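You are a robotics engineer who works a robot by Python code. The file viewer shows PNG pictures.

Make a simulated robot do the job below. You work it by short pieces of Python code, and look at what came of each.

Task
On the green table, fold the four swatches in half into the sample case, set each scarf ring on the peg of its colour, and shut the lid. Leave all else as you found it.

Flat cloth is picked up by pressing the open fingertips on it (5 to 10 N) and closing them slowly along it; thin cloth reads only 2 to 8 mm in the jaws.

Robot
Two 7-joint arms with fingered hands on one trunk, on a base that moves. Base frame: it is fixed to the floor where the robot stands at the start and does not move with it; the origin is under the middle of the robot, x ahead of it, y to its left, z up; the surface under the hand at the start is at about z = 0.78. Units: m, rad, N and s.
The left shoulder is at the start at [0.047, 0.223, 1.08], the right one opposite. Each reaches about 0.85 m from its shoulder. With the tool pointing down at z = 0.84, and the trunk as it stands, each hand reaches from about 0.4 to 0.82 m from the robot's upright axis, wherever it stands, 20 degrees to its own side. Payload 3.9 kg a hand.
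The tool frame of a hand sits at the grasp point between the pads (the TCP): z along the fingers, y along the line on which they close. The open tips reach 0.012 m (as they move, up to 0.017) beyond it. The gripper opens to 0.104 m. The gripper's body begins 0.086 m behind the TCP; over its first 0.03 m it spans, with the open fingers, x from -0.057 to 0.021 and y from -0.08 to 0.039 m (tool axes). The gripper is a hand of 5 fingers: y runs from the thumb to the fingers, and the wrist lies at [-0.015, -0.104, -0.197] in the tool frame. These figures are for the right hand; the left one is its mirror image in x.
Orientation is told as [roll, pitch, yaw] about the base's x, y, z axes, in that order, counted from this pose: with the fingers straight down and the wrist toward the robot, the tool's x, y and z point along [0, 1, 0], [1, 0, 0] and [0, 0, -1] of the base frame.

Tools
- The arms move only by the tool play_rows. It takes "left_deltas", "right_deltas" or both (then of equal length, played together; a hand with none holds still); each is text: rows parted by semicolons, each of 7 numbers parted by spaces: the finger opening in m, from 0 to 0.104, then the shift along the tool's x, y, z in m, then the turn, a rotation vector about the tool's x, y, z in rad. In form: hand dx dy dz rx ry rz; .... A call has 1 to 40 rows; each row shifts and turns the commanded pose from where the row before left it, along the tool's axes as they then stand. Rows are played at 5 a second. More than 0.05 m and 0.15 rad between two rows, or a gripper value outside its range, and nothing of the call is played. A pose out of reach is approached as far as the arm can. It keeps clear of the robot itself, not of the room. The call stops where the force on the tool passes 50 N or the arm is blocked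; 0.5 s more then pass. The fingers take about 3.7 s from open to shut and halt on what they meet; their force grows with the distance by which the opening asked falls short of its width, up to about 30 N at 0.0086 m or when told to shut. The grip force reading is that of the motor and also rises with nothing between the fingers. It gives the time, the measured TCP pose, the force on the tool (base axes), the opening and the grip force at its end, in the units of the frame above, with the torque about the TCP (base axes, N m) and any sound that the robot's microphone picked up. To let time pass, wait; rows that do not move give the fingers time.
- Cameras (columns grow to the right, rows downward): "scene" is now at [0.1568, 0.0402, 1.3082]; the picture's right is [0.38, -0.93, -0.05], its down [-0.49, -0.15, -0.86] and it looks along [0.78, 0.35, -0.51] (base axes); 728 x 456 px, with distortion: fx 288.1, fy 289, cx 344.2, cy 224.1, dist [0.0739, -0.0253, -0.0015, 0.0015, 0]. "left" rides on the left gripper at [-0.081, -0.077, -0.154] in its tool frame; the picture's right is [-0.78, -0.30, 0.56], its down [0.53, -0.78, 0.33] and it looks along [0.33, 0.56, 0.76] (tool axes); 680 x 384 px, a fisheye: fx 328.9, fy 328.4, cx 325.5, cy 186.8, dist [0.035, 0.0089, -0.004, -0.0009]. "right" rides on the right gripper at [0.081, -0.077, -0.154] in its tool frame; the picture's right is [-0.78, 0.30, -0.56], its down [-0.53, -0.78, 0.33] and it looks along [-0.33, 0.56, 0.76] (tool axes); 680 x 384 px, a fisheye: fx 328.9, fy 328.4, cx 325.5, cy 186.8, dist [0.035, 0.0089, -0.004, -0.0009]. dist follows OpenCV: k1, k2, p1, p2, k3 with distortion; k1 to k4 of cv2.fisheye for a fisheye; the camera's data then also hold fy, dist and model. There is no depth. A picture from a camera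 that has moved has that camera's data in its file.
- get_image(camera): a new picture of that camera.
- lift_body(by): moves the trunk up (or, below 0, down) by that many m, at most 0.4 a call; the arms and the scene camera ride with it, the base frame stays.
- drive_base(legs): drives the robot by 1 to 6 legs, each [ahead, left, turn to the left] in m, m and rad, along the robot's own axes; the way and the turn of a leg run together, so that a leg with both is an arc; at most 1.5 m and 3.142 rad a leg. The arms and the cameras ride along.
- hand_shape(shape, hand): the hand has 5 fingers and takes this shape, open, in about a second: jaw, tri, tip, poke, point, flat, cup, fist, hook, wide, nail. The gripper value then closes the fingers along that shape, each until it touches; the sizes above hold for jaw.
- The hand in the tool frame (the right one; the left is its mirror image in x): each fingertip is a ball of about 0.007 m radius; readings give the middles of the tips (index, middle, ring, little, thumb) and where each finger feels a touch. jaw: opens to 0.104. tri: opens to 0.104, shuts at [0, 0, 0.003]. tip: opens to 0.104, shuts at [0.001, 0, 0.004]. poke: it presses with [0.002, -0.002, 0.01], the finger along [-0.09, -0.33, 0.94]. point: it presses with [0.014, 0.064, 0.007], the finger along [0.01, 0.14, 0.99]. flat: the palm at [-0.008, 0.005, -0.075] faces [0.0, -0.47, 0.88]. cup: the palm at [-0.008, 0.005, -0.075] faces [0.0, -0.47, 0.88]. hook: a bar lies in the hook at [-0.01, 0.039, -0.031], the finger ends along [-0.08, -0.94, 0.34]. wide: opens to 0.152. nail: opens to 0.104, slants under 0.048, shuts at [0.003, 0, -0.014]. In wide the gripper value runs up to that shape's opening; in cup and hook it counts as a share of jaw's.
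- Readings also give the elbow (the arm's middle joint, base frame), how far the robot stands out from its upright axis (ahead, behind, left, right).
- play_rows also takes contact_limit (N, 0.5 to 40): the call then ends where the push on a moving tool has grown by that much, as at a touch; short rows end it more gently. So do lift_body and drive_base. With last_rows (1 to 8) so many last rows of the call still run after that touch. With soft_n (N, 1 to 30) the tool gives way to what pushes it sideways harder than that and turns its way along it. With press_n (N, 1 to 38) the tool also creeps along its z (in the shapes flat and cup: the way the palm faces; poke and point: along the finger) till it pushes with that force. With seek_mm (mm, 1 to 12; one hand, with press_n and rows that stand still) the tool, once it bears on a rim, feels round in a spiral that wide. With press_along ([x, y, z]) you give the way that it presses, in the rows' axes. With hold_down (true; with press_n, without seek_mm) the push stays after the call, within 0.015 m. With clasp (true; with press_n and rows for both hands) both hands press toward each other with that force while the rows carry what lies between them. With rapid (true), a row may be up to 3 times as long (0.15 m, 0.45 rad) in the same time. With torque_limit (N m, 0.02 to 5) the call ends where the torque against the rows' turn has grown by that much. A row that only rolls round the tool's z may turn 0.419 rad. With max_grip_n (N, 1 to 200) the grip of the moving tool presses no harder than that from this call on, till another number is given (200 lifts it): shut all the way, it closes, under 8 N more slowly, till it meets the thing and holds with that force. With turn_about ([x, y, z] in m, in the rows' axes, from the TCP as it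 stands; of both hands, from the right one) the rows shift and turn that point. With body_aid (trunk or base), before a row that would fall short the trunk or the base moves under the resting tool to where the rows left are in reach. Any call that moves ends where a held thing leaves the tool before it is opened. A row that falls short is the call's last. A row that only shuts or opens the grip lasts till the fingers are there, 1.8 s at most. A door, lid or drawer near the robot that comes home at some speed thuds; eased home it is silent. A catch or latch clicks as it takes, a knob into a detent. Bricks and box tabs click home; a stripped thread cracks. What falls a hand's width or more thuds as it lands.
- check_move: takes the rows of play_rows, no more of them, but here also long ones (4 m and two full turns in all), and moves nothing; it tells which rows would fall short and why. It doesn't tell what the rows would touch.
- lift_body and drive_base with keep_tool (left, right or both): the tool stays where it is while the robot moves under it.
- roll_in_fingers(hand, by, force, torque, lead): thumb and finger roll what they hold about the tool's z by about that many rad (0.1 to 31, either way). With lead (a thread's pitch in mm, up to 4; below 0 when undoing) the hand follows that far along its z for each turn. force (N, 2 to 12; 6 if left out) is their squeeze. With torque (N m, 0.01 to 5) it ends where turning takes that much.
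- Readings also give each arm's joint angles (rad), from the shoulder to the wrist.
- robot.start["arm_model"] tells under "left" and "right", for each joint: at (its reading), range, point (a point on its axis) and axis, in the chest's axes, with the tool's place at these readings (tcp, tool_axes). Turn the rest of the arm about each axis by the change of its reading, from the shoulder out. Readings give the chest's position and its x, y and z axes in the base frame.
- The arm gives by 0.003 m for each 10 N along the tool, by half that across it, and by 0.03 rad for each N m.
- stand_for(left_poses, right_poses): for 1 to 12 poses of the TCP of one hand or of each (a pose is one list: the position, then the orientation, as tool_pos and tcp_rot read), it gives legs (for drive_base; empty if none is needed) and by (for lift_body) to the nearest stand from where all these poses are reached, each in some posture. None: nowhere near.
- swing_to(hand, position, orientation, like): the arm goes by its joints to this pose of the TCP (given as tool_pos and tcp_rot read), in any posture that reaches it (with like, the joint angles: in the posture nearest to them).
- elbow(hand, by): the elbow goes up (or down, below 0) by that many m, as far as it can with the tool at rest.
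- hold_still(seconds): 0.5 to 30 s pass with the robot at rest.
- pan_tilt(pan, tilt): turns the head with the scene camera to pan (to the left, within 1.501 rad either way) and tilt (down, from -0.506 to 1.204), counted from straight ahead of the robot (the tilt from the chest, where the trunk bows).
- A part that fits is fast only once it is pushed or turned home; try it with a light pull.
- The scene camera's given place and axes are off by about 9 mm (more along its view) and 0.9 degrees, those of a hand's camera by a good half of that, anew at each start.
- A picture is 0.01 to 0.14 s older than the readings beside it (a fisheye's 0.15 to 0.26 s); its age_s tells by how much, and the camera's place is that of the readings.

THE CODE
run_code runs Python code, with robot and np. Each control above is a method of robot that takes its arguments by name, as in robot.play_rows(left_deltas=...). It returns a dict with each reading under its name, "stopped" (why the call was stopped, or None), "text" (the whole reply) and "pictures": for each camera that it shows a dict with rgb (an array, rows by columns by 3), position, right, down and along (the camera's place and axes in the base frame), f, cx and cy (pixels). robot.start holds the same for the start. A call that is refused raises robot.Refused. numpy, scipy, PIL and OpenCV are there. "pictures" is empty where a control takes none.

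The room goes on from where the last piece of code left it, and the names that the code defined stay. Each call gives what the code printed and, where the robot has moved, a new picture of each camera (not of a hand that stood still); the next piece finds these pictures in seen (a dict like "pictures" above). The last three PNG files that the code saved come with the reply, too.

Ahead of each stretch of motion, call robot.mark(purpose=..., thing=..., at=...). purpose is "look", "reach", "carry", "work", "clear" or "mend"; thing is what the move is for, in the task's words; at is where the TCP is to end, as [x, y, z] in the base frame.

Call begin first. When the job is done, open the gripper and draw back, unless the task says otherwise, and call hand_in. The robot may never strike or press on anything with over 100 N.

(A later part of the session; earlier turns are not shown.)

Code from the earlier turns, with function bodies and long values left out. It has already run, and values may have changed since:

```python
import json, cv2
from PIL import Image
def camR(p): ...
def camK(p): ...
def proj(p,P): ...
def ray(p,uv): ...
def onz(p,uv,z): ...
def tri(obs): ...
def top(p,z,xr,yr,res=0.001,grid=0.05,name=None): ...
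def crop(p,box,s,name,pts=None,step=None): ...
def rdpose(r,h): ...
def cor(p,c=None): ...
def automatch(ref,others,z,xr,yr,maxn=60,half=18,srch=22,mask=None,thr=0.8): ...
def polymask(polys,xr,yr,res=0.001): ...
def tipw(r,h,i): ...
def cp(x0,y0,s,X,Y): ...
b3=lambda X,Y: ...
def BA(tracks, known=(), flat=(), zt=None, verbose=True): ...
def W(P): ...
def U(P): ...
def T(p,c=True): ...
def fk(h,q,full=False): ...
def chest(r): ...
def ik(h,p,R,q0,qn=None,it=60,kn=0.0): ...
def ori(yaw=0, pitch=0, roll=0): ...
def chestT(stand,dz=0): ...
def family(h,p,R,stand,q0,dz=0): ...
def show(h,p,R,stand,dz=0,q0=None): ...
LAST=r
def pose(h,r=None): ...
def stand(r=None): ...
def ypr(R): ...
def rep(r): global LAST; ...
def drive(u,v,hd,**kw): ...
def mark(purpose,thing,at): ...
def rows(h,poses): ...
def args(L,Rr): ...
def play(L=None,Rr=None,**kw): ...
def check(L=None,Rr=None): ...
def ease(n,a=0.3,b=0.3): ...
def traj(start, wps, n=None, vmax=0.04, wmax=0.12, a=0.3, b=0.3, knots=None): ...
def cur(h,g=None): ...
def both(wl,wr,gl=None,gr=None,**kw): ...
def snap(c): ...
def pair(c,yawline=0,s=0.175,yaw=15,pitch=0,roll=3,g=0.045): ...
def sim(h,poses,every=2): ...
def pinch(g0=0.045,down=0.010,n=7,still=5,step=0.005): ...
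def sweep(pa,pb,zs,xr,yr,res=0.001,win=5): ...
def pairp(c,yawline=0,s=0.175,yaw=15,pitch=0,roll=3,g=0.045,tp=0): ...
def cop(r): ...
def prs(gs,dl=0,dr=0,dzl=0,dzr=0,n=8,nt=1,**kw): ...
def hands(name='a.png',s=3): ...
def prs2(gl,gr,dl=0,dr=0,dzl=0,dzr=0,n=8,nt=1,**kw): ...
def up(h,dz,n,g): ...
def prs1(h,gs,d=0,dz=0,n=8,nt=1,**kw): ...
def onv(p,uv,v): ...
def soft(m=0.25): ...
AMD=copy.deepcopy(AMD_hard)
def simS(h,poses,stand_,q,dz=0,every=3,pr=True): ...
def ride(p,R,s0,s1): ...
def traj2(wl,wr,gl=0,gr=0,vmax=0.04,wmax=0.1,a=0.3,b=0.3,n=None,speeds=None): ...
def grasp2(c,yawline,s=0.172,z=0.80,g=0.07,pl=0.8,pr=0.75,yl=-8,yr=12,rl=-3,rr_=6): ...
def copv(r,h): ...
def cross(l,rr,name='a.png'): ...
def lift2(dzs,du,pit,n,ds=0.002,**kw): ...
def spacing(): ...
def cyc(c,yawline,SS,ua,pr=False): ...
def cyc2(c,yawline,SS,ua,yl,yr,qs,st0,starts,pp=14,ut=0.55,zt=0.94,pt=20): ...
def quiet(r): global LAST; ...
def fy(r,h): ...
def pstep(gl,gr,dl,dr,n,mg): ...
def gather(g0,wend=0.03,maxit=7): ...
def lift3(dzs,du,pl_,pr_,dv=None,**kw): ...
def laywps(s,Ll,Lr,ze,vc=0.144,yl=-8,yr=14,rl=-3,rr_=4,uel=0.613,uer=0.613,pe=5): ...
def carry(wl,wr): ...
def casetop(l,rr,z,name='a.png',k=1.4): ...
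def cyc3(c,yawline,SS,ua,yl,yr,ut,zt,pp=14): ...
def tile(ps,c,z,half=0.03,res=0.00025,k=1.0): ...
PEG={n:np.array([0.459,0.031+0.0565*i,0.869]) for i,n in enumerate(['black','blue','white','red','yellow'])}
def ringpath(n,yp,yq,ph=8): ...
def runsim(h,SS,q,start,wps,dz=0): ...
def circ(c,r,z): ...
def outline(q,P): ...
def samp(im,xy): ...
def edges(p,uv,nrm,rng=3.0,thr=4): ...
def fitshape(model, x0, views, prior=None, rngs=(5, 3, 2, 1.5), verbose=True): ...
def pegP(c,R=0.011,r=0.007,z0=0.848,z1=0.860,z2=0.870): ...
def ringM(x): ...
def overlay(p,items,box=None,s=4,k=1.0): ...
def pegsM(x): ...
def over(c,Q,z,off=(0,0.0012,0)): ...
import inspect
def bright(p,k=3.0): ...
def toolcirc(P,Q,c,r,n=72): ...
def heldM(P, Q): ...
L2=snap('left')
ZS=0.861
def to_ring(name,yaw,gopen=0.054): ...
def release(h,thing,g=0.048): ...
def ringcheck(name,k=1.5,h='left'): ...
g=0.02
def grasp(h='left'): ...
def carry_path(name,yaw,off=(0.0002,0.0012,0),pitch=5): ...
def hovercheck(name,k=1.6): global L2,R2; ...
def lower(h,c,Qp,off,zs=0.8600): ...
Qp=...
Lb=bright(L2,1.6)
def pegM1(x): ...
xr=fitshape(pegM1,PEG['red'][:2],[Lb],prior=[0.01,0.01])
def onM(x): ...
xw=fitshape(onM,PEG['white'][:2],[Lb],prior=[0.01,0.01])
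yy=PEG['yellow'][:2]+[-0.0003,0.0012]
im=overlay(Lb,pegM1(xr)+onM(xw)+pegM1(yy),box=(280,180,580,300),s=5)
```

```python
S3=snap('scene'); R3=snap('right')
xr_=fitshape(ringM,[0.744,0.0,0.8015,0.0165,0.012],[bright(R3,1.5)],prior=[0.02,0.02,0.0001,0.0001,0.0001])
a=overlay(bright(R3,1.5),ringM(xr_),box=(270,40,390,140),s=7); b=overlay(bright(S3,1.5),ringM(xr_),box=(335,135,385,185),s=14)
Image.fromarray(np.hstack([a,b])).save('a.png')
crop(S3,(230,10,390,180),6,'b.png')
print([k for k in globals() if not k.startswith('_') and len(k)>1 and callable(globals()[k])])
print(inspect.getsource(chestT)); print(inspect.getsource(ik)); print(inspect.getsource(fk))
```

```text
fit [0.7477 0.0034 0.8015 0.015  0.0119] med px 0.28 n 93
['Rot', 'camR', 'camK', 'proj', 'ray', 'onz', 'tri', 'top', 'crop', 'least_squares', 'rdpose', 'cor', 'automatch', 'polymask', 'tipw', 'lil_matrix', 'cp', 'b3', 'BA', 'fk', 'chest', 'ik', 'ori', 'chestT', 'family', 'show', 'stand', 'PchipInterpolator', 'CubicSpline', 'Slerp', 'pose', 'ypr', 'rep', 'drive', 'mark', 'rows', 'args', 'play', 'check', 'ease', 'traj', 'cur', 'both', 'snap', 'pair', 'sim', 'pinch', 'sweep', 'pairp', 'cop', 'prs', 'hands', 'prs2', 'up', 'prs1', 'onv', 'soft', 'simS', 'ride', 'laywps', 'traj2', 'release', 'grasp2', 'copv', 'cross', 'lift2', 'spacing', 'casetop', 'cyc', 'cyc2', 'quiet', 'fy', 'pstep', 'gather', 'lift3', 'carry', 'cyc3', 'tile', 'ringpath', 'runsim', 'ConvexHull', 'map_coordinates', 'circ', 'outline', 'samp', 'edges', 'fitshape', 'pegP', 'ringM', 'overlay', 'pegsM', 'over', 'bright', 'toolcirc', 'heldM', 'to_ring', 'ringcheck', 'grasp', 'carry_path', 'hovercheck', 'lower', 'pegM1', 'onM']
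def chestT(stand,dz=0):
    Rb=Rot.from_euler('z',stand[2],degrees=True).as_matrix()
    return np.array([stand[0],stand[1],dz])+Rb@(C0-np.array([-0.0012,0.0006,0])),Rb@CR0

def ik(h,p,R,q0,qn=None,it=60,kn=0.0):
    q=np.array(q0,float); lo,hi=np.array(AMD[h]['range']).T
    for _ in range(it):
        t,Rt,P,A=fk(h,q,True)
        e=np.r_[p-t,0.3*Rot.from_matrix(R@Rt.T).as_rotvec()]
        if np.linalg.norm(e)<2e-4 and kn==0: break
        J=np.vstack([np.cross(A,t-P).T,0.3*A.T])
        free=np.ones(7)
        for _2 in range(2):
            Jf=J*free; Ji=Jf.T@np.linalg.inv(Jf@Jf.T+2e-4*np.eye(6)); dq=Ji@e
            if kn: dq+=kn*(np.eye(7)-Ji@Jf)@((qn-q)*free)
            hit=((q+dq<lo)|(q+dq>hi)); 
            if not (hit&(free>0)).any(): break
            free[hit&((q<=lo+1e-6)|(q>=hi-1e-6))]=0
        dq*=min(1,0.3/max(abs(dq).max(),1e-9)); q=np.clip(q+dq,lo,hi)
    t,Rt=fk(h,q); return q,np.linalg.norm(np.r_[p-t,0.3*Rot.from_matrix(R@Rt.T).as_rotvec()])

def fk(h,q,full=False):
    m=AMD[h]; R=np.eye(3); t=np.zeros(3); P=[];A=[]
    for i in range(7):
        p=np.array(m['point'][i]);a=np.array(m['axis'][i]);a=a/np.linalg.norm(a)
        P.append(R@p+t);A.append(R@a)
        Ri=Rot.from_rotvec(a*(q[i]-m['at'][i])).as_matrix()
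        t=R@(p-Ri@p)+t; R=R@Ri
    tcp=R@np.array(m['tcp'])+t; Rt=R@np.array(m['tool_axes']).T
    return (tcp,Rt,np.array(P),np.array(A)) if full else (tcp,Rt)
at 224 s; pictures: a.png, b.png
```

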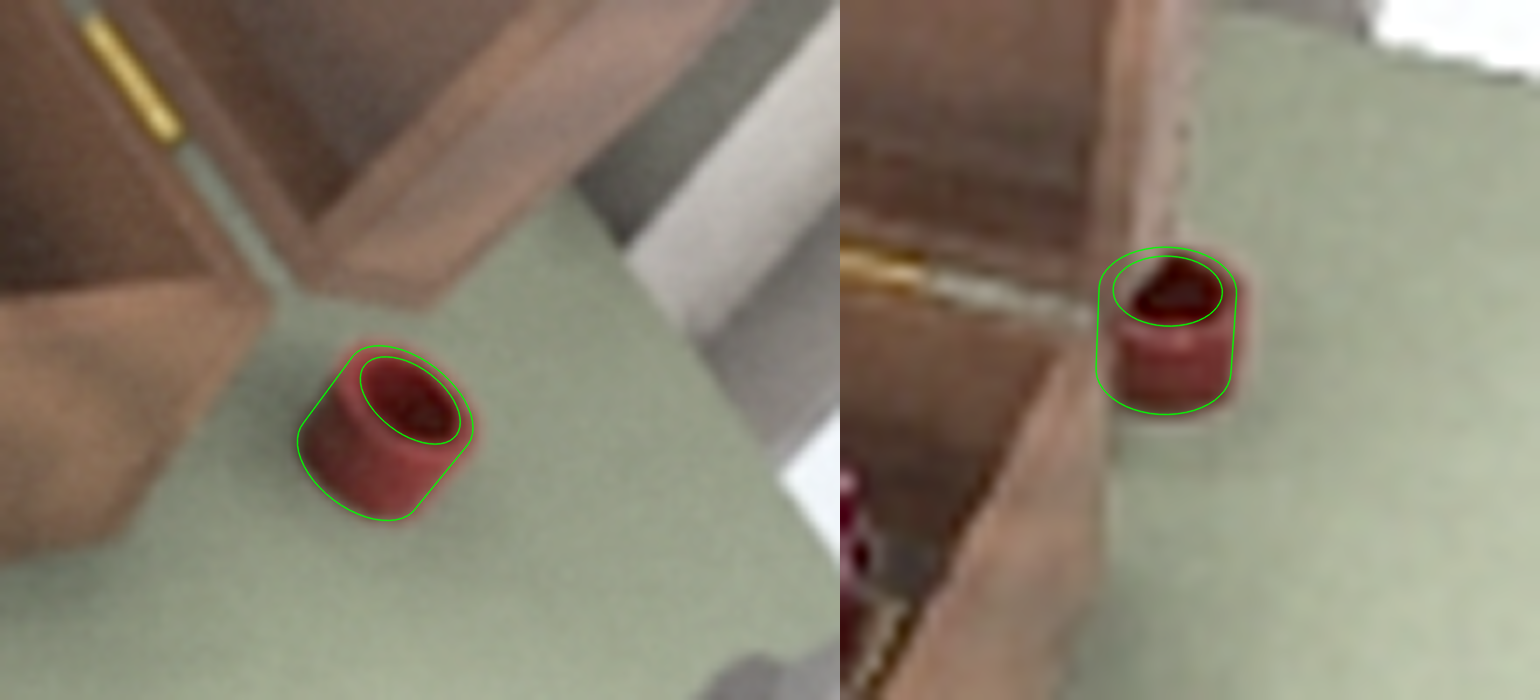

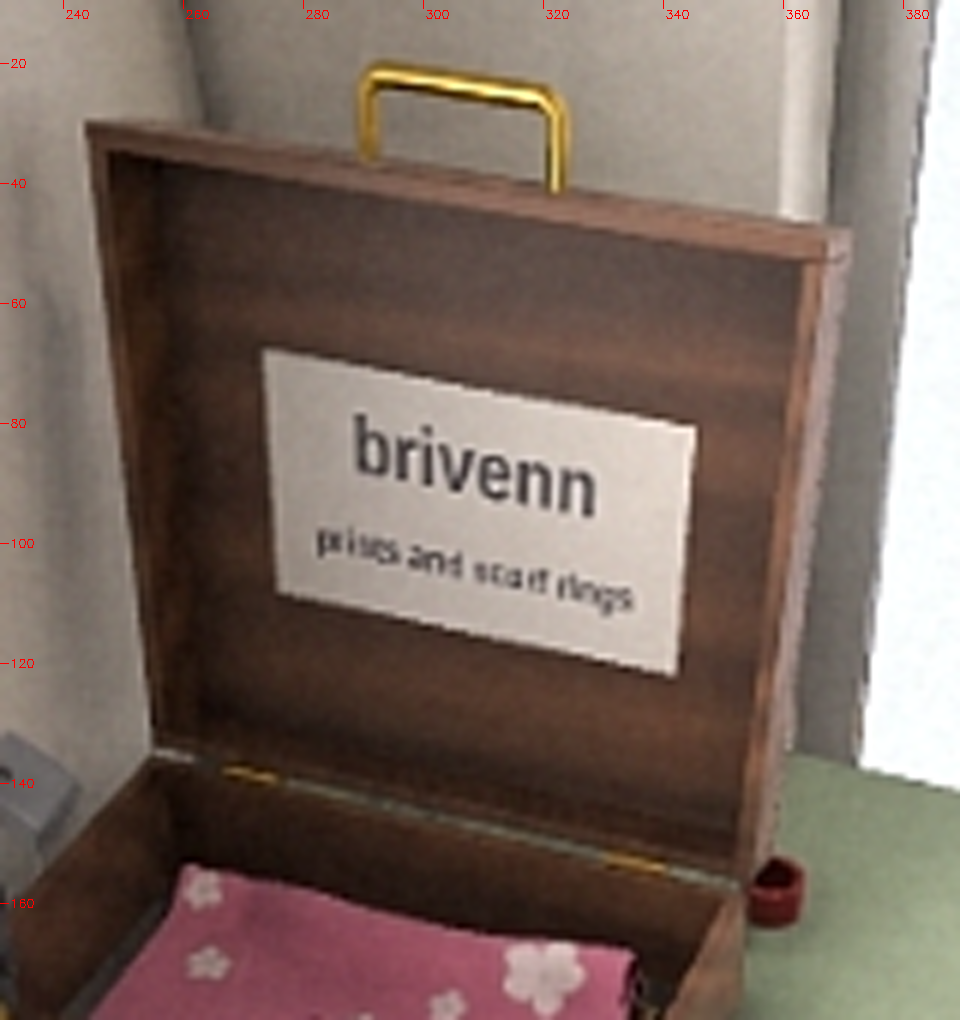

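```python
print(np.array(AMD['right']['range']).round(2).T, np.array(AMD['left']['range']).round(2).T)
t,Rt,P,A=fk('right',LAST['right_joint angles'],True); print(np.linalg.norm(P[3]-P[1]),np.linalg.norm(P[5]-P[3]),P.round(3))
print(chestT(stand(),0)[0], U(np.array(LAST['chest position'])))
pics=[k for k,v in globals().items() if isinstance(v,dict) and 'rgb' in v]
H0=np.array([[0.767,0.145,1.112]])
for k in pics:
    p=globals()[k]
    try:
        q=T(p); uv=proj(q,H0)[0]; h_,w_=p['rgb'].shape[:2]
        if 5<uv[0]<w_-5 and 5<uv[1]<h_-5: print(k,p.get('name'),q['position'].round(3),uv.round(0))
    except Exception as e: pass
```

```text
[[-0.9  -0.4  -2.32  0.03 -2.61 -1.76 -2.75]
 [ 2.72  2.57  2.32  2.51  2.61  1.76  2.75]] [[-0.9  -0.4  -2.32  0.03 -2.61 -1.76 -2.75]
 [ 2.72  2.57  2.32  2.51  2.61  1.76  2.75]]
0.32821055228094903 0.30307140551753203 [[ 0.038 -0.154  0.   ]
 [ 0.038 -0.224  0.   ]
 [ 0.101 -0.299 -0.001]
 [ 0.265 -0.461 -0.006]
 [ 0.33  -0.387 -0.017]
 [ 0.433 -0.211 -0.036]
 [ 0.47  -0.194 -0.074]]
[-0.0392 -0.2356  1.167 ] [-0.0365 -0.2417  1.1678]
S0 scene [ 0.061 -0.2    1.36 ] [308.  25.]
A0 scene [0.153 0.013 1.304] [343. 152.]
S2 scene [ 0.062 -0.201  1.36 ] [308.  25.]
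S3 scene [ 0.062 -0.2    1.36 ] [308.  25.]
S9 scene [ 0.153 -0.229  1.358] [168.  48.]
S10 scene [ 0.152 -0.229  1.359] [169.  49.]
S11 scene [ 0.148 -0.313  1.359] [ 6. 75.]
S12 scene [ 0.148 -0.313  1.359] [ 6. 75.]
S15 scene [ 0.143 -0.205  1.36 ] [292.  37.]
SB_ scene [ 0.061 -0.2    1.36 ] [308.  25.]
at 224 s; pictures: none, as the robot has not moved
```

```python
lo,hi=np.array(AMD['right']['range']).T
def margin(Q): 
    Q=np.atleast_2d(Q); m=np.minimum(Q-lo,hi-Q); return m.min(0)
RR=np.array([0.746,0.002,0.796]); RP=np.array([0.4600,0.2012,0.8615])
HG=np.array([0.678,0.851])
def handle(th,v=0.145,r=0.2757,a0=np.degrees(np.arctan2(1.112-0.851,-(0.767-0.678)))-103):
    a=np.radians(th+a0); return np.array([HG[0]-r*np.cos(a),v,HG[1]+r*np.sin(a)])
s0=stand(); q0=np.array(LAST['right_joint angles'])
def keep(h,p,R,q,s0,s1,dz=0,n=6):
    for f in np.linspace(0,1,n+1)[1:]:
        s=np.array(s0)+(np.array(s1)-np.array(s0))*f
        E,er,Q=simS(h,[(p,R,0)],s,q,dz*f,pr=False); q=Q[-1]
    return q,er[-1],E[-1]
res=[]
for SS in [(0.06,-0.13,32),(0.06,-0.16,32),(0.06,-0.13,25),(0.05,-0.12,35),(0.06,-0.10,25),(0.06,-0.16,40),(0.06,-0.19,35),(0.04,-0.13,32)]:
  for dz in (0,-0.08):
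    Qg=ori(50,0,18); pre=np.array([0.665,-0.125,0.875])
    E,er,Q=runsim('right',s0,q0,cur('right'),[(pre,ori(48,3,14),0.05)]); e0=er.max()
    q,e1,_=keep('right',pre,ori(48,3,14),Q[-1],s0,SS,dz)
    E1,er1,Q1=runsim('right',SS,q,(pre,ori(48,3,14),0.05),[(RR+[0.0,-0.03,0.04],Qg,0.05),(RR,Qg,0.05)],dz)
    out=[]
    for yp in (50,60,70):
        E2,er2,Q2=runsim('right',SS,Q1[-1],(RR,Qg,0.05),[(np.array([0.72,-0.08,0.87]),Qg,0),(np.array([0.58,-0.04,0.91]),ori((50+yp)/2,0,18),0),(RP+[0,0,0.04],ori(yp,0,18),0),(RP,ori(yp,0,18),0)],dz)
        out.append((yp,round(er2.max(),3),margin(Q2)[3:].round(2).tolist()))
    print(SS,dz,'pre',round(e0,3),round(e1,3),'grasp',round(er1.max(),3),Q1[-1].round(2),out)
```

```text
(0.06, -0.13, 32) 0 pre 0.078 0.015 grasp 0.075 [ 1.39  0.77 -1.77  1.17 -1.65  0.47 -2.75] [(50, np.float64(0.071), [0.62, 0.38, 0.92, 0.0]), (60, np.float64(0.071), [0.67, 0.58, 1.04, 0.0]), (70, np.float64(0.071), [0.68, 0.87, 1.09, 0.0])]
(0.06, -0.13, 32) -0.08 pre 0.078 0.018 grasp 0.065 [ 1.46  0.83 -1.63  1.26 -1.65  0.66 -2.75] [(50, np.float64(0.061), [0.59, 0.49, 0.72, 0.0]), (60, np.float64(0.061), [0.64, 0.66, 0.81, 0.0]), (70, np.float64(0.061), [0.66, 0.79, 0.76, 0.0])]
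(0.06, -0.16, 32) 0 pre 0.078 0.007 grasp 0.072 [ 1.39  0.69 -1.77  1.1  -1.63  0.48 -2.75] [(50, np.float64(0.068), [0.68, 0.41, 0.92, 0.0]), (60, np.float64(0.068), [0.72, 0.64, 1.05, 0.0]), (70, np.float64(0.068), [0.74, 0.92, 1.08, 0.0])]
(0.06, -0.16, 32) -0.08 pre 0.078 0.009 grasp 0.061 [ 1.42  0.75 -1.55  1.19 -1.68  0.69 -2.75] [(50, np.float64(0.059), [0.65, 0.51, 0.74, 0.0]), (60, np.float64(0.059), [0.69, 0.69, 0.82, 0.0]), (70, np.float64(0.059), [0.73, 0.82, 0.77, 0.0])]
(0.06, -0.13, 25) 0 pre 0.078 0.021 grasp 0.095 [ 1.42  0.61 -1.79  1.07 -1.65  0.47 -2.75] [(50, np.float64(0.091), [0.73, 0.47, 0.97, 0.0]), (60, np.float64(0.091), [0.78, 0.7, 1.07, 0.0]), (70, np.float64(0.091), [0.76, 0.96, 1.05, 0.0])]
(0.06, -0.13, 25) -0.08 pre 0.078 0.023 grasp 0.082 [ 1.43  0.65 -1.56  1.17 -1.71  0.69 -2.75] [(50, np.float64(0.077), [0.71, 0.57, 0.79, 0.0]), (60, np.float64(0.077), [0.75, 0.71, 0.8, 0.0]), (70, np.float64(0.077), [0.74, 0.9, 0.77, 0.0])]
(0.05, -0.12, 35) 0 pre 0.078 0.05 grasp 0.072 [ 1.42  0.86 -1.82  1.21 -1.63  0.44 -2.75] [(50, np.float64(0.07), [0.6, 0.36, 0.93, 0.0]), (60, np.float64(0.07), [0.64, 0.57, 1.06, 0.0]), (70, np.float64(0.07), [0.64, 0.86, 1.11, 0.0])]
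(0.05, -0.12, 35) -0.08 pre 0.078 0.024 grasp 0.062 [ 1.4   0.91 -1.55  1.31 -1.68  0.67 -2.75] [(50, np.float64(0.057), [0.57, 0.48, 0.7, 0.0]), (60, np.float64(0.057), [0.61, 0.6, 0.71, 0.0]), (70, np.float64(0.057), [0.62, 0.78, 0.75, 0.0])]
(0.06, -0.1, 25) 0 pre 0.078 0.032 grasp 0.093 [ 1.45  0.67 -1.87  1.14 -1.63  0.44 -2.75] [(50, np.float64(0.091), [0.68, 0.41, 0.93, 0.0]), (60, np.float64(0.091), [0.72, 0.65, 1.07, 0.0]), (70, np.float64(0.091), [0.69, 0.96, 1.08, 0.0])]
(0.06, -0.1, 25) -0.08 pre 0.078 0.032 grasp 0.086 [ 1.5   0.74 -1.69  1.23 -1.64  0.64 -2.75] [(50, np.float64(0.083), [0.65, 0.55, 0.78, 0.0]), (60, np.float64(0.083), [0.7, 0.67, 0.76, 0.0]), (70, np.float64(0.083), [0.68, 0.87, 0.74, 0.0])]
(0.06, -0.16, 40) 0 pre 0.078 0.004 grasp 0.053 [ 1.35  0.89 -1.71  1.21 -1.64  0.47 -2.75] [(50, np.float64(0.05), [0.56, 0.34, 0.91, 0.0]), (60, np.float64(0.05), [0.6, 0.52, 1.02, 0.0]), (70, np.float64(0.05), [0.64, 0.8, 1.11, 0.0])]
(0.06, -0.16, 40) -0.08 pre 0.078 0.005 grasp 0.043 [ 1.38  0.94 -1.52  1.31 -1.66  0.68 -2.75] [(50, np.float64(0.04), [0.53, 0.47, 0.71, 0.0]), (60, np.float64(0.04), [0.57, 0.58, 0.74, 0.0]), (70, np.float64(0.04), [0.61, 0.72, 0.73, 0.0])]
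(0.06, -0.19, 35) 0 pre 0.078 0.0 grasp 0.064 [ 1.33  0.69 -1.64  1.07 -1.69  0.52 -2.75] [(50, np.float64(0.059), [0.68, 0.43, 0.93, 0.0]), (60, np.float64(0.059), [0.72, 0.64, 1.02, 0.0]), (70, np.float64(0.059), [0.77, 0.9, 1.06, 0.0])]
(0.06, -0.19, 35) -0.08 pre 0.078 0.0 grasp 0.052 [ 1.39  0.74 -1.5   1.16 -1.7   0.71 -2.75] [(50, np.float64(0.049), [0.66, 0.55, 0.78, 0.0]), (60, np.float64(0.049), [0.7, 0.68, 0.81, 0.0]), (70, np.float64(0.049), [0.74, 0.89, 0.83, 0.0])]
(0.04, -0.13, 32) 0 pre 0.078 0.024 grasp 0.083 [ 1.43  0.75 -1.83  1.12 -1.62  0.44 -2.75] [(50, np.float64(0.081), [0.7, 0.44, 0.97, 0.0]), (60, np.float64(0.081), [0.74, 0.66, 1.05, 0.0]), (70, np.float64(0.081), [0.72, 0.96, 1.1, 0.0])]
(0.04, -0.13, 32) -0.08 pre 0.078 0.027 grasp 0.077 [ 1.45  0.81 -1.61  1.21 -1.66  0.66 -2.75] [(50, np.float64(0.074), [0.67, 0.54, 0.76, 0.0]), (60, np.float64(0.074), [0.72, 0.68, 0.78, 0.0]), (70, np.float64(0.074), [0.7, 0.87, 0.77, 0.0])]
at 224 s; pictures: none, as the robot has not moved
```

```python
print(robot.start['arm_model']['right'])
rng_=np.random.default_rng(0)
def sols(h,p,R,SS,dz=0,n=40):
    C,CR=chestT(SS,dz); out=[]
    for i in range(n):
        q=rng_.uniform(lo,hi); q[0]=rng_.uniform(0,1.8); q[1]=rng_.uniform(-0.2,1.3); q[2]=rng_.uniform(-1.8,0.3); q[3]=rng_.uniform(0.7,2)
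        q,e=ik(h,CR.T@(p-C),CR.T@R,q,it=50)
        if e<5e-4:
            t,Rt,P,A=fk(h,q,True); out.append(np.r_[q,C+CR@P[3]])
    out=np.array(out)
    return out[np.lexsort((out[:,9],out[:,5]>0))] if len(out) else out
for SS,dz in [((0.06,-0.13,32),0),((0.06,-0.13,32),-0.08)]:
    o=sols('right',RR,ori(50,0,18),SS,dz); print(SS,dz); print(o.round(2))
```

```text
{'at': [2.34241, 0.36739, -1.46259, 1.78303, -1.55125, 1.67534, -1.72578], 'range': [[-1.15192, 2.96706], [-0.40143, 2.56563], [-2.56563, 2.56563], [0.03491, 2.51327], [-2.86234, 2.86234], [-2.00713, 2.00713], [-3.00197, 3.00197]], 'point': [[0.0377, -0.1542, 0.0003], [0.0377, -0.2237, 0.0003], [0.1033, -0.2591, 0.0643], [0.26, -0.323, 0.2204], [0.2772, -0.231, 0.2522], [0.2845, -0.029, 0.2898], [0.323, -0.0289, 0.2506]], 'axis': [[0.0001, -1.0, -0.0006], [0.6988, 0.0005, -0.7153], [0.6676, -0.3596, 0.652], [-0.7225, -0.1013, 0.6839], [0.0353, 0.9825, 0.1827], [-0.7045, 0.1541, -0.6927], [0.7012, 0.0012, -0.7129]], 'slides': [False, False, False, False, False, False, False], 'tcp': [0.4138, -0.0137, 0.1079], 'tool_axes': [[-0.001, 1.0, 0.0006], [0.9914, 0.0009, 0.131], [0.131, 0.0007, -0.9914]]}
(0.06, -0.13, 32) 0
[[ 0.91  0.18  0.16  0.79  0.58 -1.26 -0.52  0.45 -0.22  0.97]
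 [ 0.9   0.26 -0.05  0.79  0.77 -1.2  -0.44  0.46 -0.24  0.97]
 [ 0.91  0.34 -0.26  0.79  0.94 -1.13 -0.38  0.47 -0.26  0.98]
 [ 0.92  0.37 -0.34  0.79  1.01 -1.11 -0.36  0.47 -0.27  0.98]
 [ 0.96  0.44 -0.56  0.79  1.19 -1.03 -0.31  0.48 -0.28  1.  ]
 [ 1.03  0.52 -0.84  0.79  1.41 -0.93 -0.28  0.49 -0.3   1.02]
 [ 1.07  0.55 -0.96  0.79  1.51 -0.88 -0.27  0.5  -0.3   1.03]
 [ 1.11  0.56 -1.07  0.79  1.6  -0.84 -0.27  0.5  -0.31  1.03]
 [ 1.14  0.58 -1.15  0.79  1.67 -0.81 -0.28  0.5  -0.31  1.04]
 [ 1.18  0.59 -1.27  0.79  1.76 -0.78 -0.28  0.51 -0.31  1.05]
 [ 1.21  0.6  -1.37  0.79  1.86 -0.74 -0.3   0.51 -0.31  1.06]
 [ 1.22  0.6  -1.38  0.79  1.86 -0.74 -0.3   0.51 -0.31  1.06]
 [ 1.22  0.6  -1.4   0.79  1.88 -0.73 -0.3   0.51 -0.31  1.06]
 [ 1.29  0.6  -1.58  0.79  2.05 -0.68 -0.34  0.51 -0.31  1.08]
 [ 1.48  0.56 -2.08  0.79  2.61 -0.55 -0.54  0.52 -0.29  1.12]
 [ 1.48  0.56 -2.08  0.79  2.61 -0.55 -0.54  0.52 -0.29  1.12]
 [ 1.48  0.56 -2.09  0.79  2.61 -0.55 -0.54  0.52 -0.29  1.12]
 [ 0.91  0.16  0.21  0.79 -2.61  1.27  2.6   0.45 -0.22  0.97]
 [ 0.9   0.21  0.09  0.79 -2.5   1.24  2.65  0.45 -0.23  0.97]
 [ 0.91  0.33 -0.23  0.78 -2.23  1.14  2.75  0.46 -0.26  0.98]
 [ 1.24 -0.15  1.44  0.79  2.61  1.27  2.09  0.44 -0.12  1.05]
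 [ 1.36  0.6  -1.76  0.78 -0.91  0.63  2.75  0.52 -0.3   1.09]
 [ 1.36  0.6  -1.76  0.79 -0.91  0.63  2.75  0.52 -0.3   1.09]
 [ 1.41 -0.13  1.9   0.79  2.24  1.15  1.94  0.46 -0.12  1.09]
 [ 1.45 -0.11  2.02  0.79  2.14  1.11  1.91  0.46 -0.12  1.1 ]
 [ 1.46  0.57 -2.05  0.79 -0.58  0.56  2.62  0.52 -0.29  1.11]
 [ 1.54  0.52 -2.3   0.79 -0.24  0.52  2.47  0.52 -0.28  1.13]
 [ 1.54  0.52 -2.3   0.79 -0.23  0.52  2.46  0.52 -0.28  1.13]
 [ 1.55  0.52 -2.32  0.79 -0.21  0.52  2.45  0.52 -0.28  1.13]]
(0.06, -0.13, 32) -0.08
[[ 0.96  0.15  0.23  0.96  0.48 -1.46 -0.43  0.45 -0.21  0.9 ]
 [ 0.96  0.14  0.24  0.96  0.47 -1.47 -0.43  0.45 -0.21  0.91]
 [ 0.95  0.24  0.05  0.96  0.65 -1.41 -0.35  0.46 -0.23  0.91]
 [ 0.95  0.26  0.    0.96  0.69 -1.4  -0.33  0.46 -0.24  0.91]
 [ 0.98  0.09  0.35  0.96  0.37 -1.49 -0.49  0.45 -0.19  0.91]
 [ 0.98  0.42 -0.34  0.96  0.98 -1.27 -0.21  0.48 -0.28  0.92]
 [ 1.04 -0.03  0.62  0.96  0.11 -1.53 -0.63  0.44 -0.16  0.92]
 [ 1.02  0.5  -0.53  0.96  1.13 -1.19 -0.16  0.49 -0.3   0.94]
 [ 1.02  0.5  -0.55  0.96  1.15 -1.18 -0.16  0.49 -0.3   0.94]
 [ 1.07  0.56 -0.7   0.96  1.27 -1.11 -0.13  0.5  -0.31  0.95]
 [ 1.08  0.57 -0.75  0.96  1.3  -1.09 -0.12  0.5  -0.31  0.95]
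 [ 1.1   0.59 -0.81  0.96  1.35 -1.07 -0.11  0.5  -0.32  0.96]
 [ 1.14  0.62 -0.91  0.96  1.42 -1.02 -0.11  0.5  -0.32  0.97]
 [ 1.14  0.62 -0.92  0.96  1.43 -1.02 -0.1   0.51 -0.32  0.97]
 [ 1.14  0.62 -0.92  0.96  1.43 -1.02 -0.1   0.51 -0.32  0.97]
 [ 1.23 -0.18  1.13  0.96 -0.36 -1.49 -0.89  0.43 -0.11  0.97]
 [ 1.27 -0.2   1.24  0.96 -0.45 -1.47 -0.94  0.43 -0.1   0.98]
 [ 1.21  0.65 -1.09  0.96  1.56 -0.95 -0.1   0.51 -0.33  0.99]
 [ 1.21  0.65 -1.1   0.96  1.56 -0.95 -0.1   0.51 -0.33  0.99]
 [ 1.24  0.66 -1.16  0.96  1.6  -0.92 -0.1   0.51 -0.33  0.99]
 [ 1.33  0.69 -1.37  0.96  1.76 -0.84 -0.11  0.52 -0.33  1.02]
 [ 1.42  0.69 -1.56  0.96  1.91 -0.77 -0.14  0.52 -0.33  1.03]
 [ 1.54  0.68 -1.82  0.96  2.14 -0.68 -0.2   0.52 -0.33  1.06]
 [ 1.55  0.68 -1.86  0.96  2.18 -0.67 -0.22  0.52 -0.33  1.06]
 [ 1.71  0.62 -2.23  0.96  2.61 -0.57 -0.41  0.53 -0.31  1.1 ]
 [ 0.96  0.17  0.17  0.96 -2.61  1.45  2.74  0.46 -0.22  0.9 ]
 [ 1.7   0.62 -2.21  0.96 -0.56  0.57  2.75  0.53 -0.31  1.1 ]
 [ 1.7   0.62 -2.21  0.96 -0.56  0.57  2.75  0.53 -0.31  1.1 ]
 [ 1.71  0.62 -2.23  0.96 -0.54  0.57  2.74  0.53 -0.31  1.1 ]
 [ 1.73  0.6  -2.3   0.96 -0.44  0.56  2.69  0.53 -0.3   1.11]
 [ 1.74  0.6  -2.32  0.96 -0.42  0.55  2.68  0.53 -0.3   1.11]]
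at 224 s; pictures: none, as the robot has not moved
```

```python
def capsules(w=0.05):
    o=w/2+0.007
    th=[((0,-o,0.003),0.007),((0,-o-0.016,-0.014),0.0095),((0,-0.053,-0.05),0.015),((0,-0.045,-0.09),0.021)]
    ix=[((0.008,o,0.004),0.007),((0.009,o+0.013,-0.013),0.008),((0.011,o+0.019,-0.04),0.009),((0.012,0.028,-0.085),0.012)]
    md=[((-0.009,o,0.004),0.007),((-0.009,o+0.014,-0.013),0.008),((-0.009,o+0.02,-0.04),0.009),((-0.008,0.03,-0.088),0.012)]
    rg=[((-0.025,-0.007,-0.055),0.007),((-0.027,0.01,-0.04),0.008),((-0.028,0.035,-0.045),0.009),((-0.028,0.028,-0.088),0.011)]
    lt=[((-0.036,-0.008,-0.062),0.007),((-0.04,0.005,-0.048),0.008),((-0.044,0.025,-0.052),0.009),((-0.047,0.02,-0.09),0.011)]
    p1=[((0.010,0.02,-0.09),0.014),((0.008,-0.02,-0.118),0.016),((-0.002,-0.05,-0.14),0.022)]
    p2=[((-0.044,0.015,-0.095),0.014),((-0.042,-0.02,-0.118),0.016),((-0.028,-0.05,-0.14),0.022)]
    wr=[((-0.015,-0.06,-0.15),0.04),((-0.015,-0.104,-0.197),0.048)]
    cam=[((0.02,-0.07,-0.155),0.01),((0.07,-0.08,-0.16),0.012),((0.083,-0.081,-0.160),0.023)]
    P=[];Rr_=[];N=[]
    for nm,ch in zip('th ix md rg lt p1 p2 wr cam'.split(),[th,ix,md,rg,lt,p1,p2,wr,cam]):
        for (a,ra),(b,rb) in zip(ch[:-1],ch[1:]):
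            for f in np.linspace(0,1,5): P.append(np.array(a)*(1-f)+np.array(b)*f); Rr_.append(ra*(1-f)+rb*f); N.append(nm)
    return np.array(P),np.array(Rr_),N
def sdbox(X,lo_,hi_):
    d=np.maximum(np.array(lo_)-X,X-np.array(hi_)); return np.linalg.norm(np.maximum(d,0),axis=1)+np.minimum(d.max(1),0)
def lidloc(X,th=103):
    a=np.radians(th); e1=np.array([-np.cos(a),np.sin(a)]); e2=np.array([np.sin(a),np.cos(a)]); d=X[:,[0,2]]-HG
    return np.c_[d@e1,X[:,1],d@e2]
def clear(p,R,w=0.05,th=103,h='right'):
    Pc,rc,N=capsules(w)
    if h=='left': Pc=Pc*[-1,1,1]
    X=p+Pc@R.T
    dl=sdbox(lidloc(X,th),(0,-0.009,-0.002),(0.252,0.30,0.043))-rc
    dc=sdbox(X,(0.424,-0.011,0.7),(0.677,0.30,0.846))-rc
    dt=X[:,2]-rc-0.78
    return (round(dl.min(),4),N[dl.argmin()]),(round(dc.min(),4),N[dc.argmin()]),(round(dt.min(),4),N[dt.argmin()])
def flipped(p,R,SS,dz):
    C,CR=chestT(SS,dz); best=None
    for qi in ([1.3,0.7,-1.4,1.1,-1.6,0.7,-2.6],[1.0,0.5,-0.7,1.0,-2.1,1.1,-2.7]):
        q,e=ik('right',CR.T@(p-C),CR.T@R,qi,it=60)
        if best is None or e<best[1]: best=(q,e)
    return best
for SS,dz in [((0.06,-0.13,32),0),((0.06,-0.19,40),0),((0.06,-0.19,40),-0.08)]:
    print(SS,dz)
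    for yaw in (0,10,20,30,40):
        for roll in (15,22,30):
            R_=ori(yaw,0,roll); q,e=flipped(RR,R_,SS,dz)
            print('  ',yaw,roll,clear(RR,R_)[0],round(e,3),q.round(2))
```

```text
(0.06, -0.13, 32) 0
   0 15 (np.float64(-0.012), 'th') 0.0 [ 1.28  0.65 -1.6   1.23 -2.41  0.89 -1.55]
   0 22 (np.float64(-0.0058), 'th') 0.0 [ 1.23  0.7  -1.54  1.27 -2.46  0.78 -1.49]
   0 30 (np.float64(0.0011), 'th') 0.0 [ 0.81  0.63 -0.84  1.29 -2.61  0.83 -1.81]
   10 15 (np.float64(-0.0038), 'th') 0.0 [ 1.29  0.68 -1.61  1.21 -2.3   0.75 -1.78]
   10 22 (np.float64(0.0022), 'th') 0.0 [ 0.82  0.57 -0.73  1.23 -2.53  0.91 -2.19]
   10 30 (np.float64(0.0088), 'th') 0.0 [ 1.17  0.76 -1.5   1.22 -2.24  0.5  -1.78]
   20 15 (np.float64(-0.0009), 'p1') 0.0 [ 0.88  0.56 -0.79  1.17 -2.43  0.93 -2.44]
   20 22 (np.float64(0.0099), 'th') 0.0 [ 0.84  0.57 -0.71  1.15 -2.32  0.86 -2.5 ]
   20 30 (np.float64(0.0154), 'th') 0.0 [ 1.17  0.75 -1.46  1.12 -1.81  0.45 -2.35]
   30 15 (np.float64(0.0017), 'p1') 0.0 [ 1.26  0.69 -1.53  1.09 -1.88  0.6  -2.5 ]
   30 22 (np.float64(0.015), 'p1') 0.0 [ 1.2   0.7  -1.45  1.05 -1.68  0.55 -2.68]
   30 30 (np.float64(0.0209), 'cam') 0.012 [ 1.13  0.73 -1.35  1.06 -1.57  0.52 -2.75]
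   40 15 (np.float64(0.0043), 'p1') 0.014 [ 1.38  0.68 -1.78  1.08 -1.57  0.48 -2.75]
   40 22 (np.float64(0.0176), 'p1') 0.036 [ 1.4   0.73 -1.83  1.11 -1.45  0.41 -2.75]
   40 30 (np.float64(0.0256), 'th') 0.057 [ 1.15  0.78 -1.39  1.13 -1.61  0.54 -2.75]
(0.06, -0.19, 40) 0
   0 15 (np.float64(-0.012), 'th') 0.0 [ 1.03  0.65 -1.13  1.23 -2.61  1.06 -1.67]
   0 22 (np.float64(-0.0058), 'th') 0.0 [ 1.22  0.75 -1.53  1.28 -2.49  0.84 -1.39]
   0 30 (np.float64(0.0011), 'th') 0.0 [ 1.12  0.8  -1.43  1.31 -2.57  0.72 -1.31]
   10 15 (np.float64(-0.0038), 'th') 0.0 [ 1.28  0.73 -1.6   1.22 -2.35  0.8  -1.67]
   10 22 (np.float64(0.0022), 'th') 0.0 [ 0.79  0.62 -0.71  1.24 -2.59  0.94 -2.06]
   10 30 (np.float64(0.0088), 'th') 0.0 [ 1.15  0.82 -1.47  1.25 -2.37  0.55 -1.6 ]
   20 15 (np.float64(-0.0009), 'p1') 0.0 [ 1.28  0.75 -1.6   1.18 -2.2   0.67 -1.94]
   20 22 (np.float64(0.0099), 'th') 0.0 [ 0.81  0.63 -0.7   1.18 -2.39  0.86 -2.35]
   20 30 (np.float64(0.0154), 'th') 0.0 [ 0.76  0.64 -0.62  1.16 -2.26  0.77 -2.44]
   30 15 (np.float64(0.0017), 'p1') 0.0 [ 1.27  0.75 -1.56  1.12 -1.97  0.59 -2.32]
   30 22 (np.float64(0.015), 'p1') 0.0 [ 1.21  0.77 -1.48  1.09 -1.8   0.53 -2.47]
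   30 30 (np.float64(0.0209), 'cam') 0.0 [ 1.12  0.78 -1.37  1.04 -1.55  0.48 -2.71]
   40 15 (np.float64(0.0043), 'p1') 0.001 [ 1.34  0.74 -1.69  1.03 -1.57  0.51 -2.75]
   40 22 (np.float64(0.0176), 'p1') 0.016 [ 1.25  0.78 -1.56  1.07 -1.57  0.51 -2.75]
   40 30 (np.float64(0.0256), 'th') 0.04 [ 1.04  0.8  -1.19  1.1  -1.68  0.59 -2.75]
(0.06, -0.19, 40) -0.08
   0 15 (np.float64(-0.012), 'th') 0.0 [ 1.42  0.75 -1.59  1.36 -2.33  1.07 -1.52]
   0 22 (np.float64(-0.0058), 'th') 0.0 [ 1.37  0.82 -1.54  1.41 -2.37  0.97 -1.45]
   0 30 (np.float64(0.0011), 'th') 0.0 [ 1.29  0.87 -1.47  1.45 -2.43  0.84 -1.37]
   10 15 (np.float64(-0.0038), 'th') 0.0 [ 1.43  0.79 -1.59  1.35 -2.24  0.94 -1.72]
   10 22 (np.float64(0.0022), 'th') 0.0 [ 1.38  0.85 -1.55  1.38 -2.24  0.83 -1.69]
   10 30 (np.float64(0.0088), 'th') 0.0 [ 0.82  0.7  -0.62  1.4  -2.46  1.   -2.05]
   20 15 (np.float64(-0.0009), 'p1') 0.0 [ 1.42  0.82 -1.58  1.31 -2.11  0.82 -1.98]
   20 22 (np.float64(0.0099), 'th') 0.0 [ 0.9   0.69 -0.68  1.32 -2.35  1.04 -2.31]
   20 30 (np.float64(0.0154), 'th') 0.0 [ 0.84  0.7  -0.6   1.31 -2.25  0.95 -2.35]
   30 15 (np.float64(0.0017), 'p1') 0.0 [ 1.41  0.82 -1.55  1.25 -1.93  0.75 -2.31]
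   30 22 (np.float64(0.015), 'p1') 0.0 [ 0.92  0.68 -0.66  1.23 -2.18  1.01 -2.6 ]
   30 30 (np.float64(0.0209), 'cam') 0.0 [ 1.27  0.87 -1.39  1.2  -1.63  0.61 -2.54]
   40 15 (np.float64(0.0043), 'p1') 0.0 [ 1.36  0.81 -1.46  1.17 -1.73  0.74 -2.68]
   40 22 (np.float64(0.0176), 'p1') 0.006 [ 1.34  0.83 -1.46  1.15 -1.57  0.68 -2.75]
   40 30 (np.float64(0.0256), 'th') 0.021 [ 1.2   0.85 -1.24  1.17 -1.58  0.71 -2.75]
at 224 s; pictures: none, as the robot has not moved
```

```python
def drawhand(p,h,w,box,s,r=None,k=1.5):
    P,Q=pose(h,r); Pc,rc,N=capsules(w)
    if h=='left': Pc=Pc*[-1,1,1]
    X=P+Pc@Q.T; q=T(p); uv=proj(q,X); d=np.linalg.norm(X-q['position'],axis=1)
    x0,y0,x1,y1=box; im=cv2.resize(bright(p,k)['rgb'][y0:y1,x0:x1],None,fx=s,fy=s,interpolation=cv2.INTER_CUBIC)
    m=np.zeros(im.shape[:2],np.uint8)
    for (u,v),dd,rr in zip(uv,d,rc):
        if u>-500: cv2.circle(m,(int((u-x0+.5)*s),int((v-y0+.5)*s)),int(rr/dd*p['f']*s*1.05),255,-1)
    cs,_=cv2.findContours(m,cv2.RETR_LIST,cv2.CHAIN_APPROX_NONE); cv2.drawContours(im,cs,-1,(0,255,0),1); return im
L4=snap('left')
a=drawhand(S3,'right',0.044,(385,100,545,220),5); b=drawhand(S3,'left',0.029,(120,95,260,215),5)
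Image.fromarray(np.hstack([a,b])).save('a.png')
for SS,dz in [((0.06,-0.13,32),0),((0.06,-0.16,36),0),((0.06,-0.19,40),0),((0.05,-0.17,36),0),((0.06,-0.16,30),0),((0.06,-0.18,25),0)]:
  for yaw,pit,roll in [(24,0,25),(28,0,24),(24,-6,25),(24,6,25)]:
    Qg=ori(yaw,pit,roll); pre=np.array([0.65,-0.15,0.885]); Qpre=ori(yaw+2,pit+3,roll-8)
    E,er,Q=runsim('right',s0,q0,cur('right'),[(pre,Qpre,0.05)]); e0=er.max()
    q,e1,_=keep('right',pre,Qpre,Q[-1],s0,SS,dz)
    E1,er1,Q1=runsim('right',SS,q,(pre,Qpre,0.05),[(RR+[0.0,-0.03,0.04],Qg,0.05),(RR,Qg,0.05)],dz)
    out=[]
    for yp in (50,62):
        E2,er2,Q2=runsim('right',SS,Q1[-1],(RR,Qg,0.05),[(np.array([0.72,-0.08,0.87]),Qg,0),(np.array([0.58,-0.04,0.91]),ori((yaw+yp)/2,pit,roll),0),(RP+[0,0,0.04],ori(yp,pit,roll),0),(RP,ori(yp,pit,roll),0)],dz)
        out.append((yp,float(round(er2.max(),3)),margin(Q2)[3:].round(2).tolist()))
    print(SS,(yaw,pit,roll),float(clear(RR,Qg)[0][0]),'pre',round(e0,3),round(e1,3),'grasp',round(er1.max(),3),Q1[-1].round(2),out)
```

```text
(0.06, -0.13, 32) (24, 0, 25) 0.0145 pre 0.0 0.0 grasp 0.0 [ 1.3   0.72 -1.68  1.1  -1.69  0.42 -2.41] [(50, 0.0, [0.56, 0.4, 0.99, 0.38]), (62, 0.0, [0.62, 0.72, 1.1, 0.38])]
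(0.06, -0.13, 32) (28, 0, 24) 0.0157 pre 0.0 0.0 grasp 0.0 [ 1.3   0.71 -1.67  1.06 -1.55  0.44 -2.63] [(50, 0.0, [0.58, 0.4, 0.99, 0.17]), (62, 0.0, [0.63, 0.73, 1.09, 0.17])]
(0.06, -0.13, 32) (24, -6, 25) -0.0022 pre 0.0 0.0 grasp 0.0 [ 1.31  0.68 -1.65  1.   -1.52  0.55 -2.57] [(50, 0.0, [0.63, 0.61, 0.97, 0.23]), (62, 0.0, [0.68, 0.87, 1.0, 0.23])]
(0.06, -0.13, 32) (24, 6, 25) 0.017 pre 0.0 0.0 grasp 0.0 [ 1.28  0.76 -1.69  1.18 -1.98  0.32 -2.17] [(50, 0.0, [0.51, 0.19, 1.0, 0.58]), (62, 0.0, [0.57, 0.54, 1.17, 0.5])]
(0.06, -0.16, 36) (24, 0, 25) 0.0145 pre 0.0 0.0 grasp 0.0 [ 1.31  0.76 -1.7   1.12 -1.79  0.42 -2.28] [(50, 0.0, [0.55, 0.39, 0.98, 0.51]), (62, 0.0, [0.6, 0.67, 1.09, 0.47])]
(0.06, -0.16, 36) (28, 0, 24) 0.0157 pre 0.0 0.0 grasp 0.0 [ 1.31  0.75 -1.7   1.08 -1.63  0.42 -2.49] [(50, 0.0, [0.56, 0.39, 0.98, 0.3]), (62, 0.0, [0.61, 0.68, 1.09, 0.3])]
(0.06, -0.16, 36) (24, -6, 25) -0.0022 pre 0.0 0.0 grasp 0.0 [ 1.32  0.72 -1.67  1.03 -1.58  0.53 -2.46] [(50, 0.0, [0.61, 0.61, 0.96, 0.33]), (62, 0.0, [0.66, 0.84, 1.0, 0.33])]
(0.06, -0.16, 36) (24, 6, 25) 0.017 pre 0.0 0.0 grasp 0.0 [ 1.26  0.79 -1.67  1.2  -2.11  0.34 -2.02] [(50, 0.0, [0.49, 0.18, 0.98, 0.72]), (62, 0.0, [0.55, 0.47, 1.15, 0.59])]
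(0.06, -0.19, 40) (24, 0, 25) 0.0145 pre 0.0 0.0 grasp 0.0 [ 1.31  0.79 -1.71  1.14 -1.87  0.42 -2.15] [(50, 0.0, [0.54, 0.39, 0.97, 0.63]), (62, 0.0, [0.59, 0.63, 1.09, 0.5])]
(0.06, -0.19, 40) (28, 0, 24) 0.0157 pre 0.0 0.0 grasp 0.0 [ 1.32  0.78 -1.72  1.1  -1.7   0.41 -2.37] [(50, 0.0, [0.55, 0.39, 0.97, 0.43]), (62, 0.0, [0.6, 0.64, 1.09, 0.43])]
(0.06, -0.19, 40) (24, -6, 25) -0.0022 pre 0.0 0.0 grasp 0.0 [ 1.32  0.75 -1.69  1.04 -1.62  0.52 -2.36] [(50, 0.0, [0.6, 0.61, 0.96, 0.43]), (62, 0.0, [0.65, 0.81, 1.01, 0.39])]
(0.06, -0.19, 40) (24, 6, 25) 0.017 pre 0.0 0.0 grasp 0.0 [ 1.25  0.83 -1.65  1.21 -2.21  0.37 -1.9 ] [(50, 0.0, [0.48, 0.17, 0.97, 0.84]), (62, 0.0, [0.53, 0.38, 1.13, 0.62])]
(0.05, -0.17, 36) (24, 0, 25) 0.0145 pre 0.0 0.0 grasp 0.0 [ 1.3   0.71 -1.68  1.04 -1.71  0.43 -2.37] [(50, 0.0, [0.6, 0.44, 1.0, 0.43]), (62, 0.0, [0.65, 0.71, 1.1, 0.4])]
(0.05, -0.17, 36) (28, 0, 24) 0.0157 pre 0.0 0.0 grasp 0.0 [ 1.3   0.7  -1.66  1.   -1.56  0.44 -2.58] [(50, 0.0, [0.61, 0.44, 1.0, 0.22]), (62, 0.0, [0.66, 0.73, 1.1, 0.22])]
(0.05, -0.17, 36) (24, -6, 25) -0.0022 pre 0.0 0.0 grasp 0.0 [ 1.31  0.66 -1.64  0.93 -1.52  0.55 -2.54] [(50, 0.0, [0.67, 0.66, 0.98, 0.26]), (62, 0.0, [0.72, 0.88, 1.0, 0.26])]
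(0.05, -0.17, 36) (24, 6, 25) 0.017 pre 0.0 0.0 grasp 0.0 [ 1.28  0.75 -1.68  1.12 -2.01  0.33 -2.11] [(50, 0.0, [0.54, 0.22, 1.01, 0.67]), (62, 0.0, [0.6, 0.52, 1.17, 0.52])]
(0.06, -0.16, 30) (24, 0, 25) 0.0145 pre 0.0 0.0 grasp 0.0 [ 1.3   0.58 -1.65  0.97 -1.67  0.45 -2.45] [(50, 0.0, [0.64, 0.48, 1.01, 0.35]), (62, 0.0, [0.69, 0.75, 1.09, 0.33])]
(0.06, -0.16, 30) (28, 0, 24) 0.0157 pre 0.0 0.0 grasp 0.0 [ 1.3   0.57 -1.63  0.93 -1.54  0.48 -2.66] [(50, 0.0, [0.65, 0.47, 1.01, 0.15]), (62, 0.0, [0.7, 0.76, 1.09, 0.15])]
(0.06, -0.16, 30) (24, -6, 25) -0.0022 pre 0.0 0.0 grasp 0.0 [ 1.31  0.53 -1.61  0.85 -1.51  0.59 -2.61] [(50, 0.0, [0.7, 0.69, 0.98, 0.2]), (62, 0.0, [0.76, 0.9, 0.98, 0.2])]
(0.06, -0.16, 30) (24, 6, 25) 0.017 pre 0.0 0.0 grasp 0.0 [ 1.29  0.62 -1.69  1.06 -1.93  0.34 -2.22] [(50, 0.0, [0.58, 0.25, 1.02, 0.58]), (62, 0.0, [0.63, 0.56, 1.17, 0.45])]
(0.06, -0.18, 25) (24, 0, 25) 0.0145 pre 0.0 0.0 grasp 0.0 [ 1.28  0.35 -1.58  0.74 -1.58  0.5  -2.65] [(50, 0.0, [0.75, 0.57, 1.04, 0.19]), (62, 0.0, [0.81, 0.81, 1.07, 0.16])]
(0.06, -0.18, 25) (28, 0, 24) 0.0157 pre 0.0 0.0 grasp 0.005 [ 1.27  0.35 -1.52  0.74 -1.57  0.54 -2.75] [(50, 0.0, [0.77, 0.56, 1.0, 0.0]), (62, 0.0, [0.77, 0.8, 1.04, 0.0])]
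(0.06, -0.18, 25) (24, -6, 25) -0.0022 pre 0.0 0.0 grasp 0.003 [ 1.27  0.28 -1.44  0.6  -1.57  0.67 -2.75] [(50, 0.0, [0.68, 0.7, 0.91, 0.05]), (62, 0.0, [0.68, 0.88, 0.9, 0.05])]
(0.06, -0.18, 25) (24, 6, 25) 0.017 pre 0.0 0.0 grasp 0.0 [ 1.28  0.41 -1.65  0.86 -1.75  0.36 -2.45] [(50, 0.0, [0.69, 0.36, 1.07, 0.39]), (62, 0.0, [0.75, 0.64, 1.19, 0.26])]
at 224 s; pictures: a.png
```

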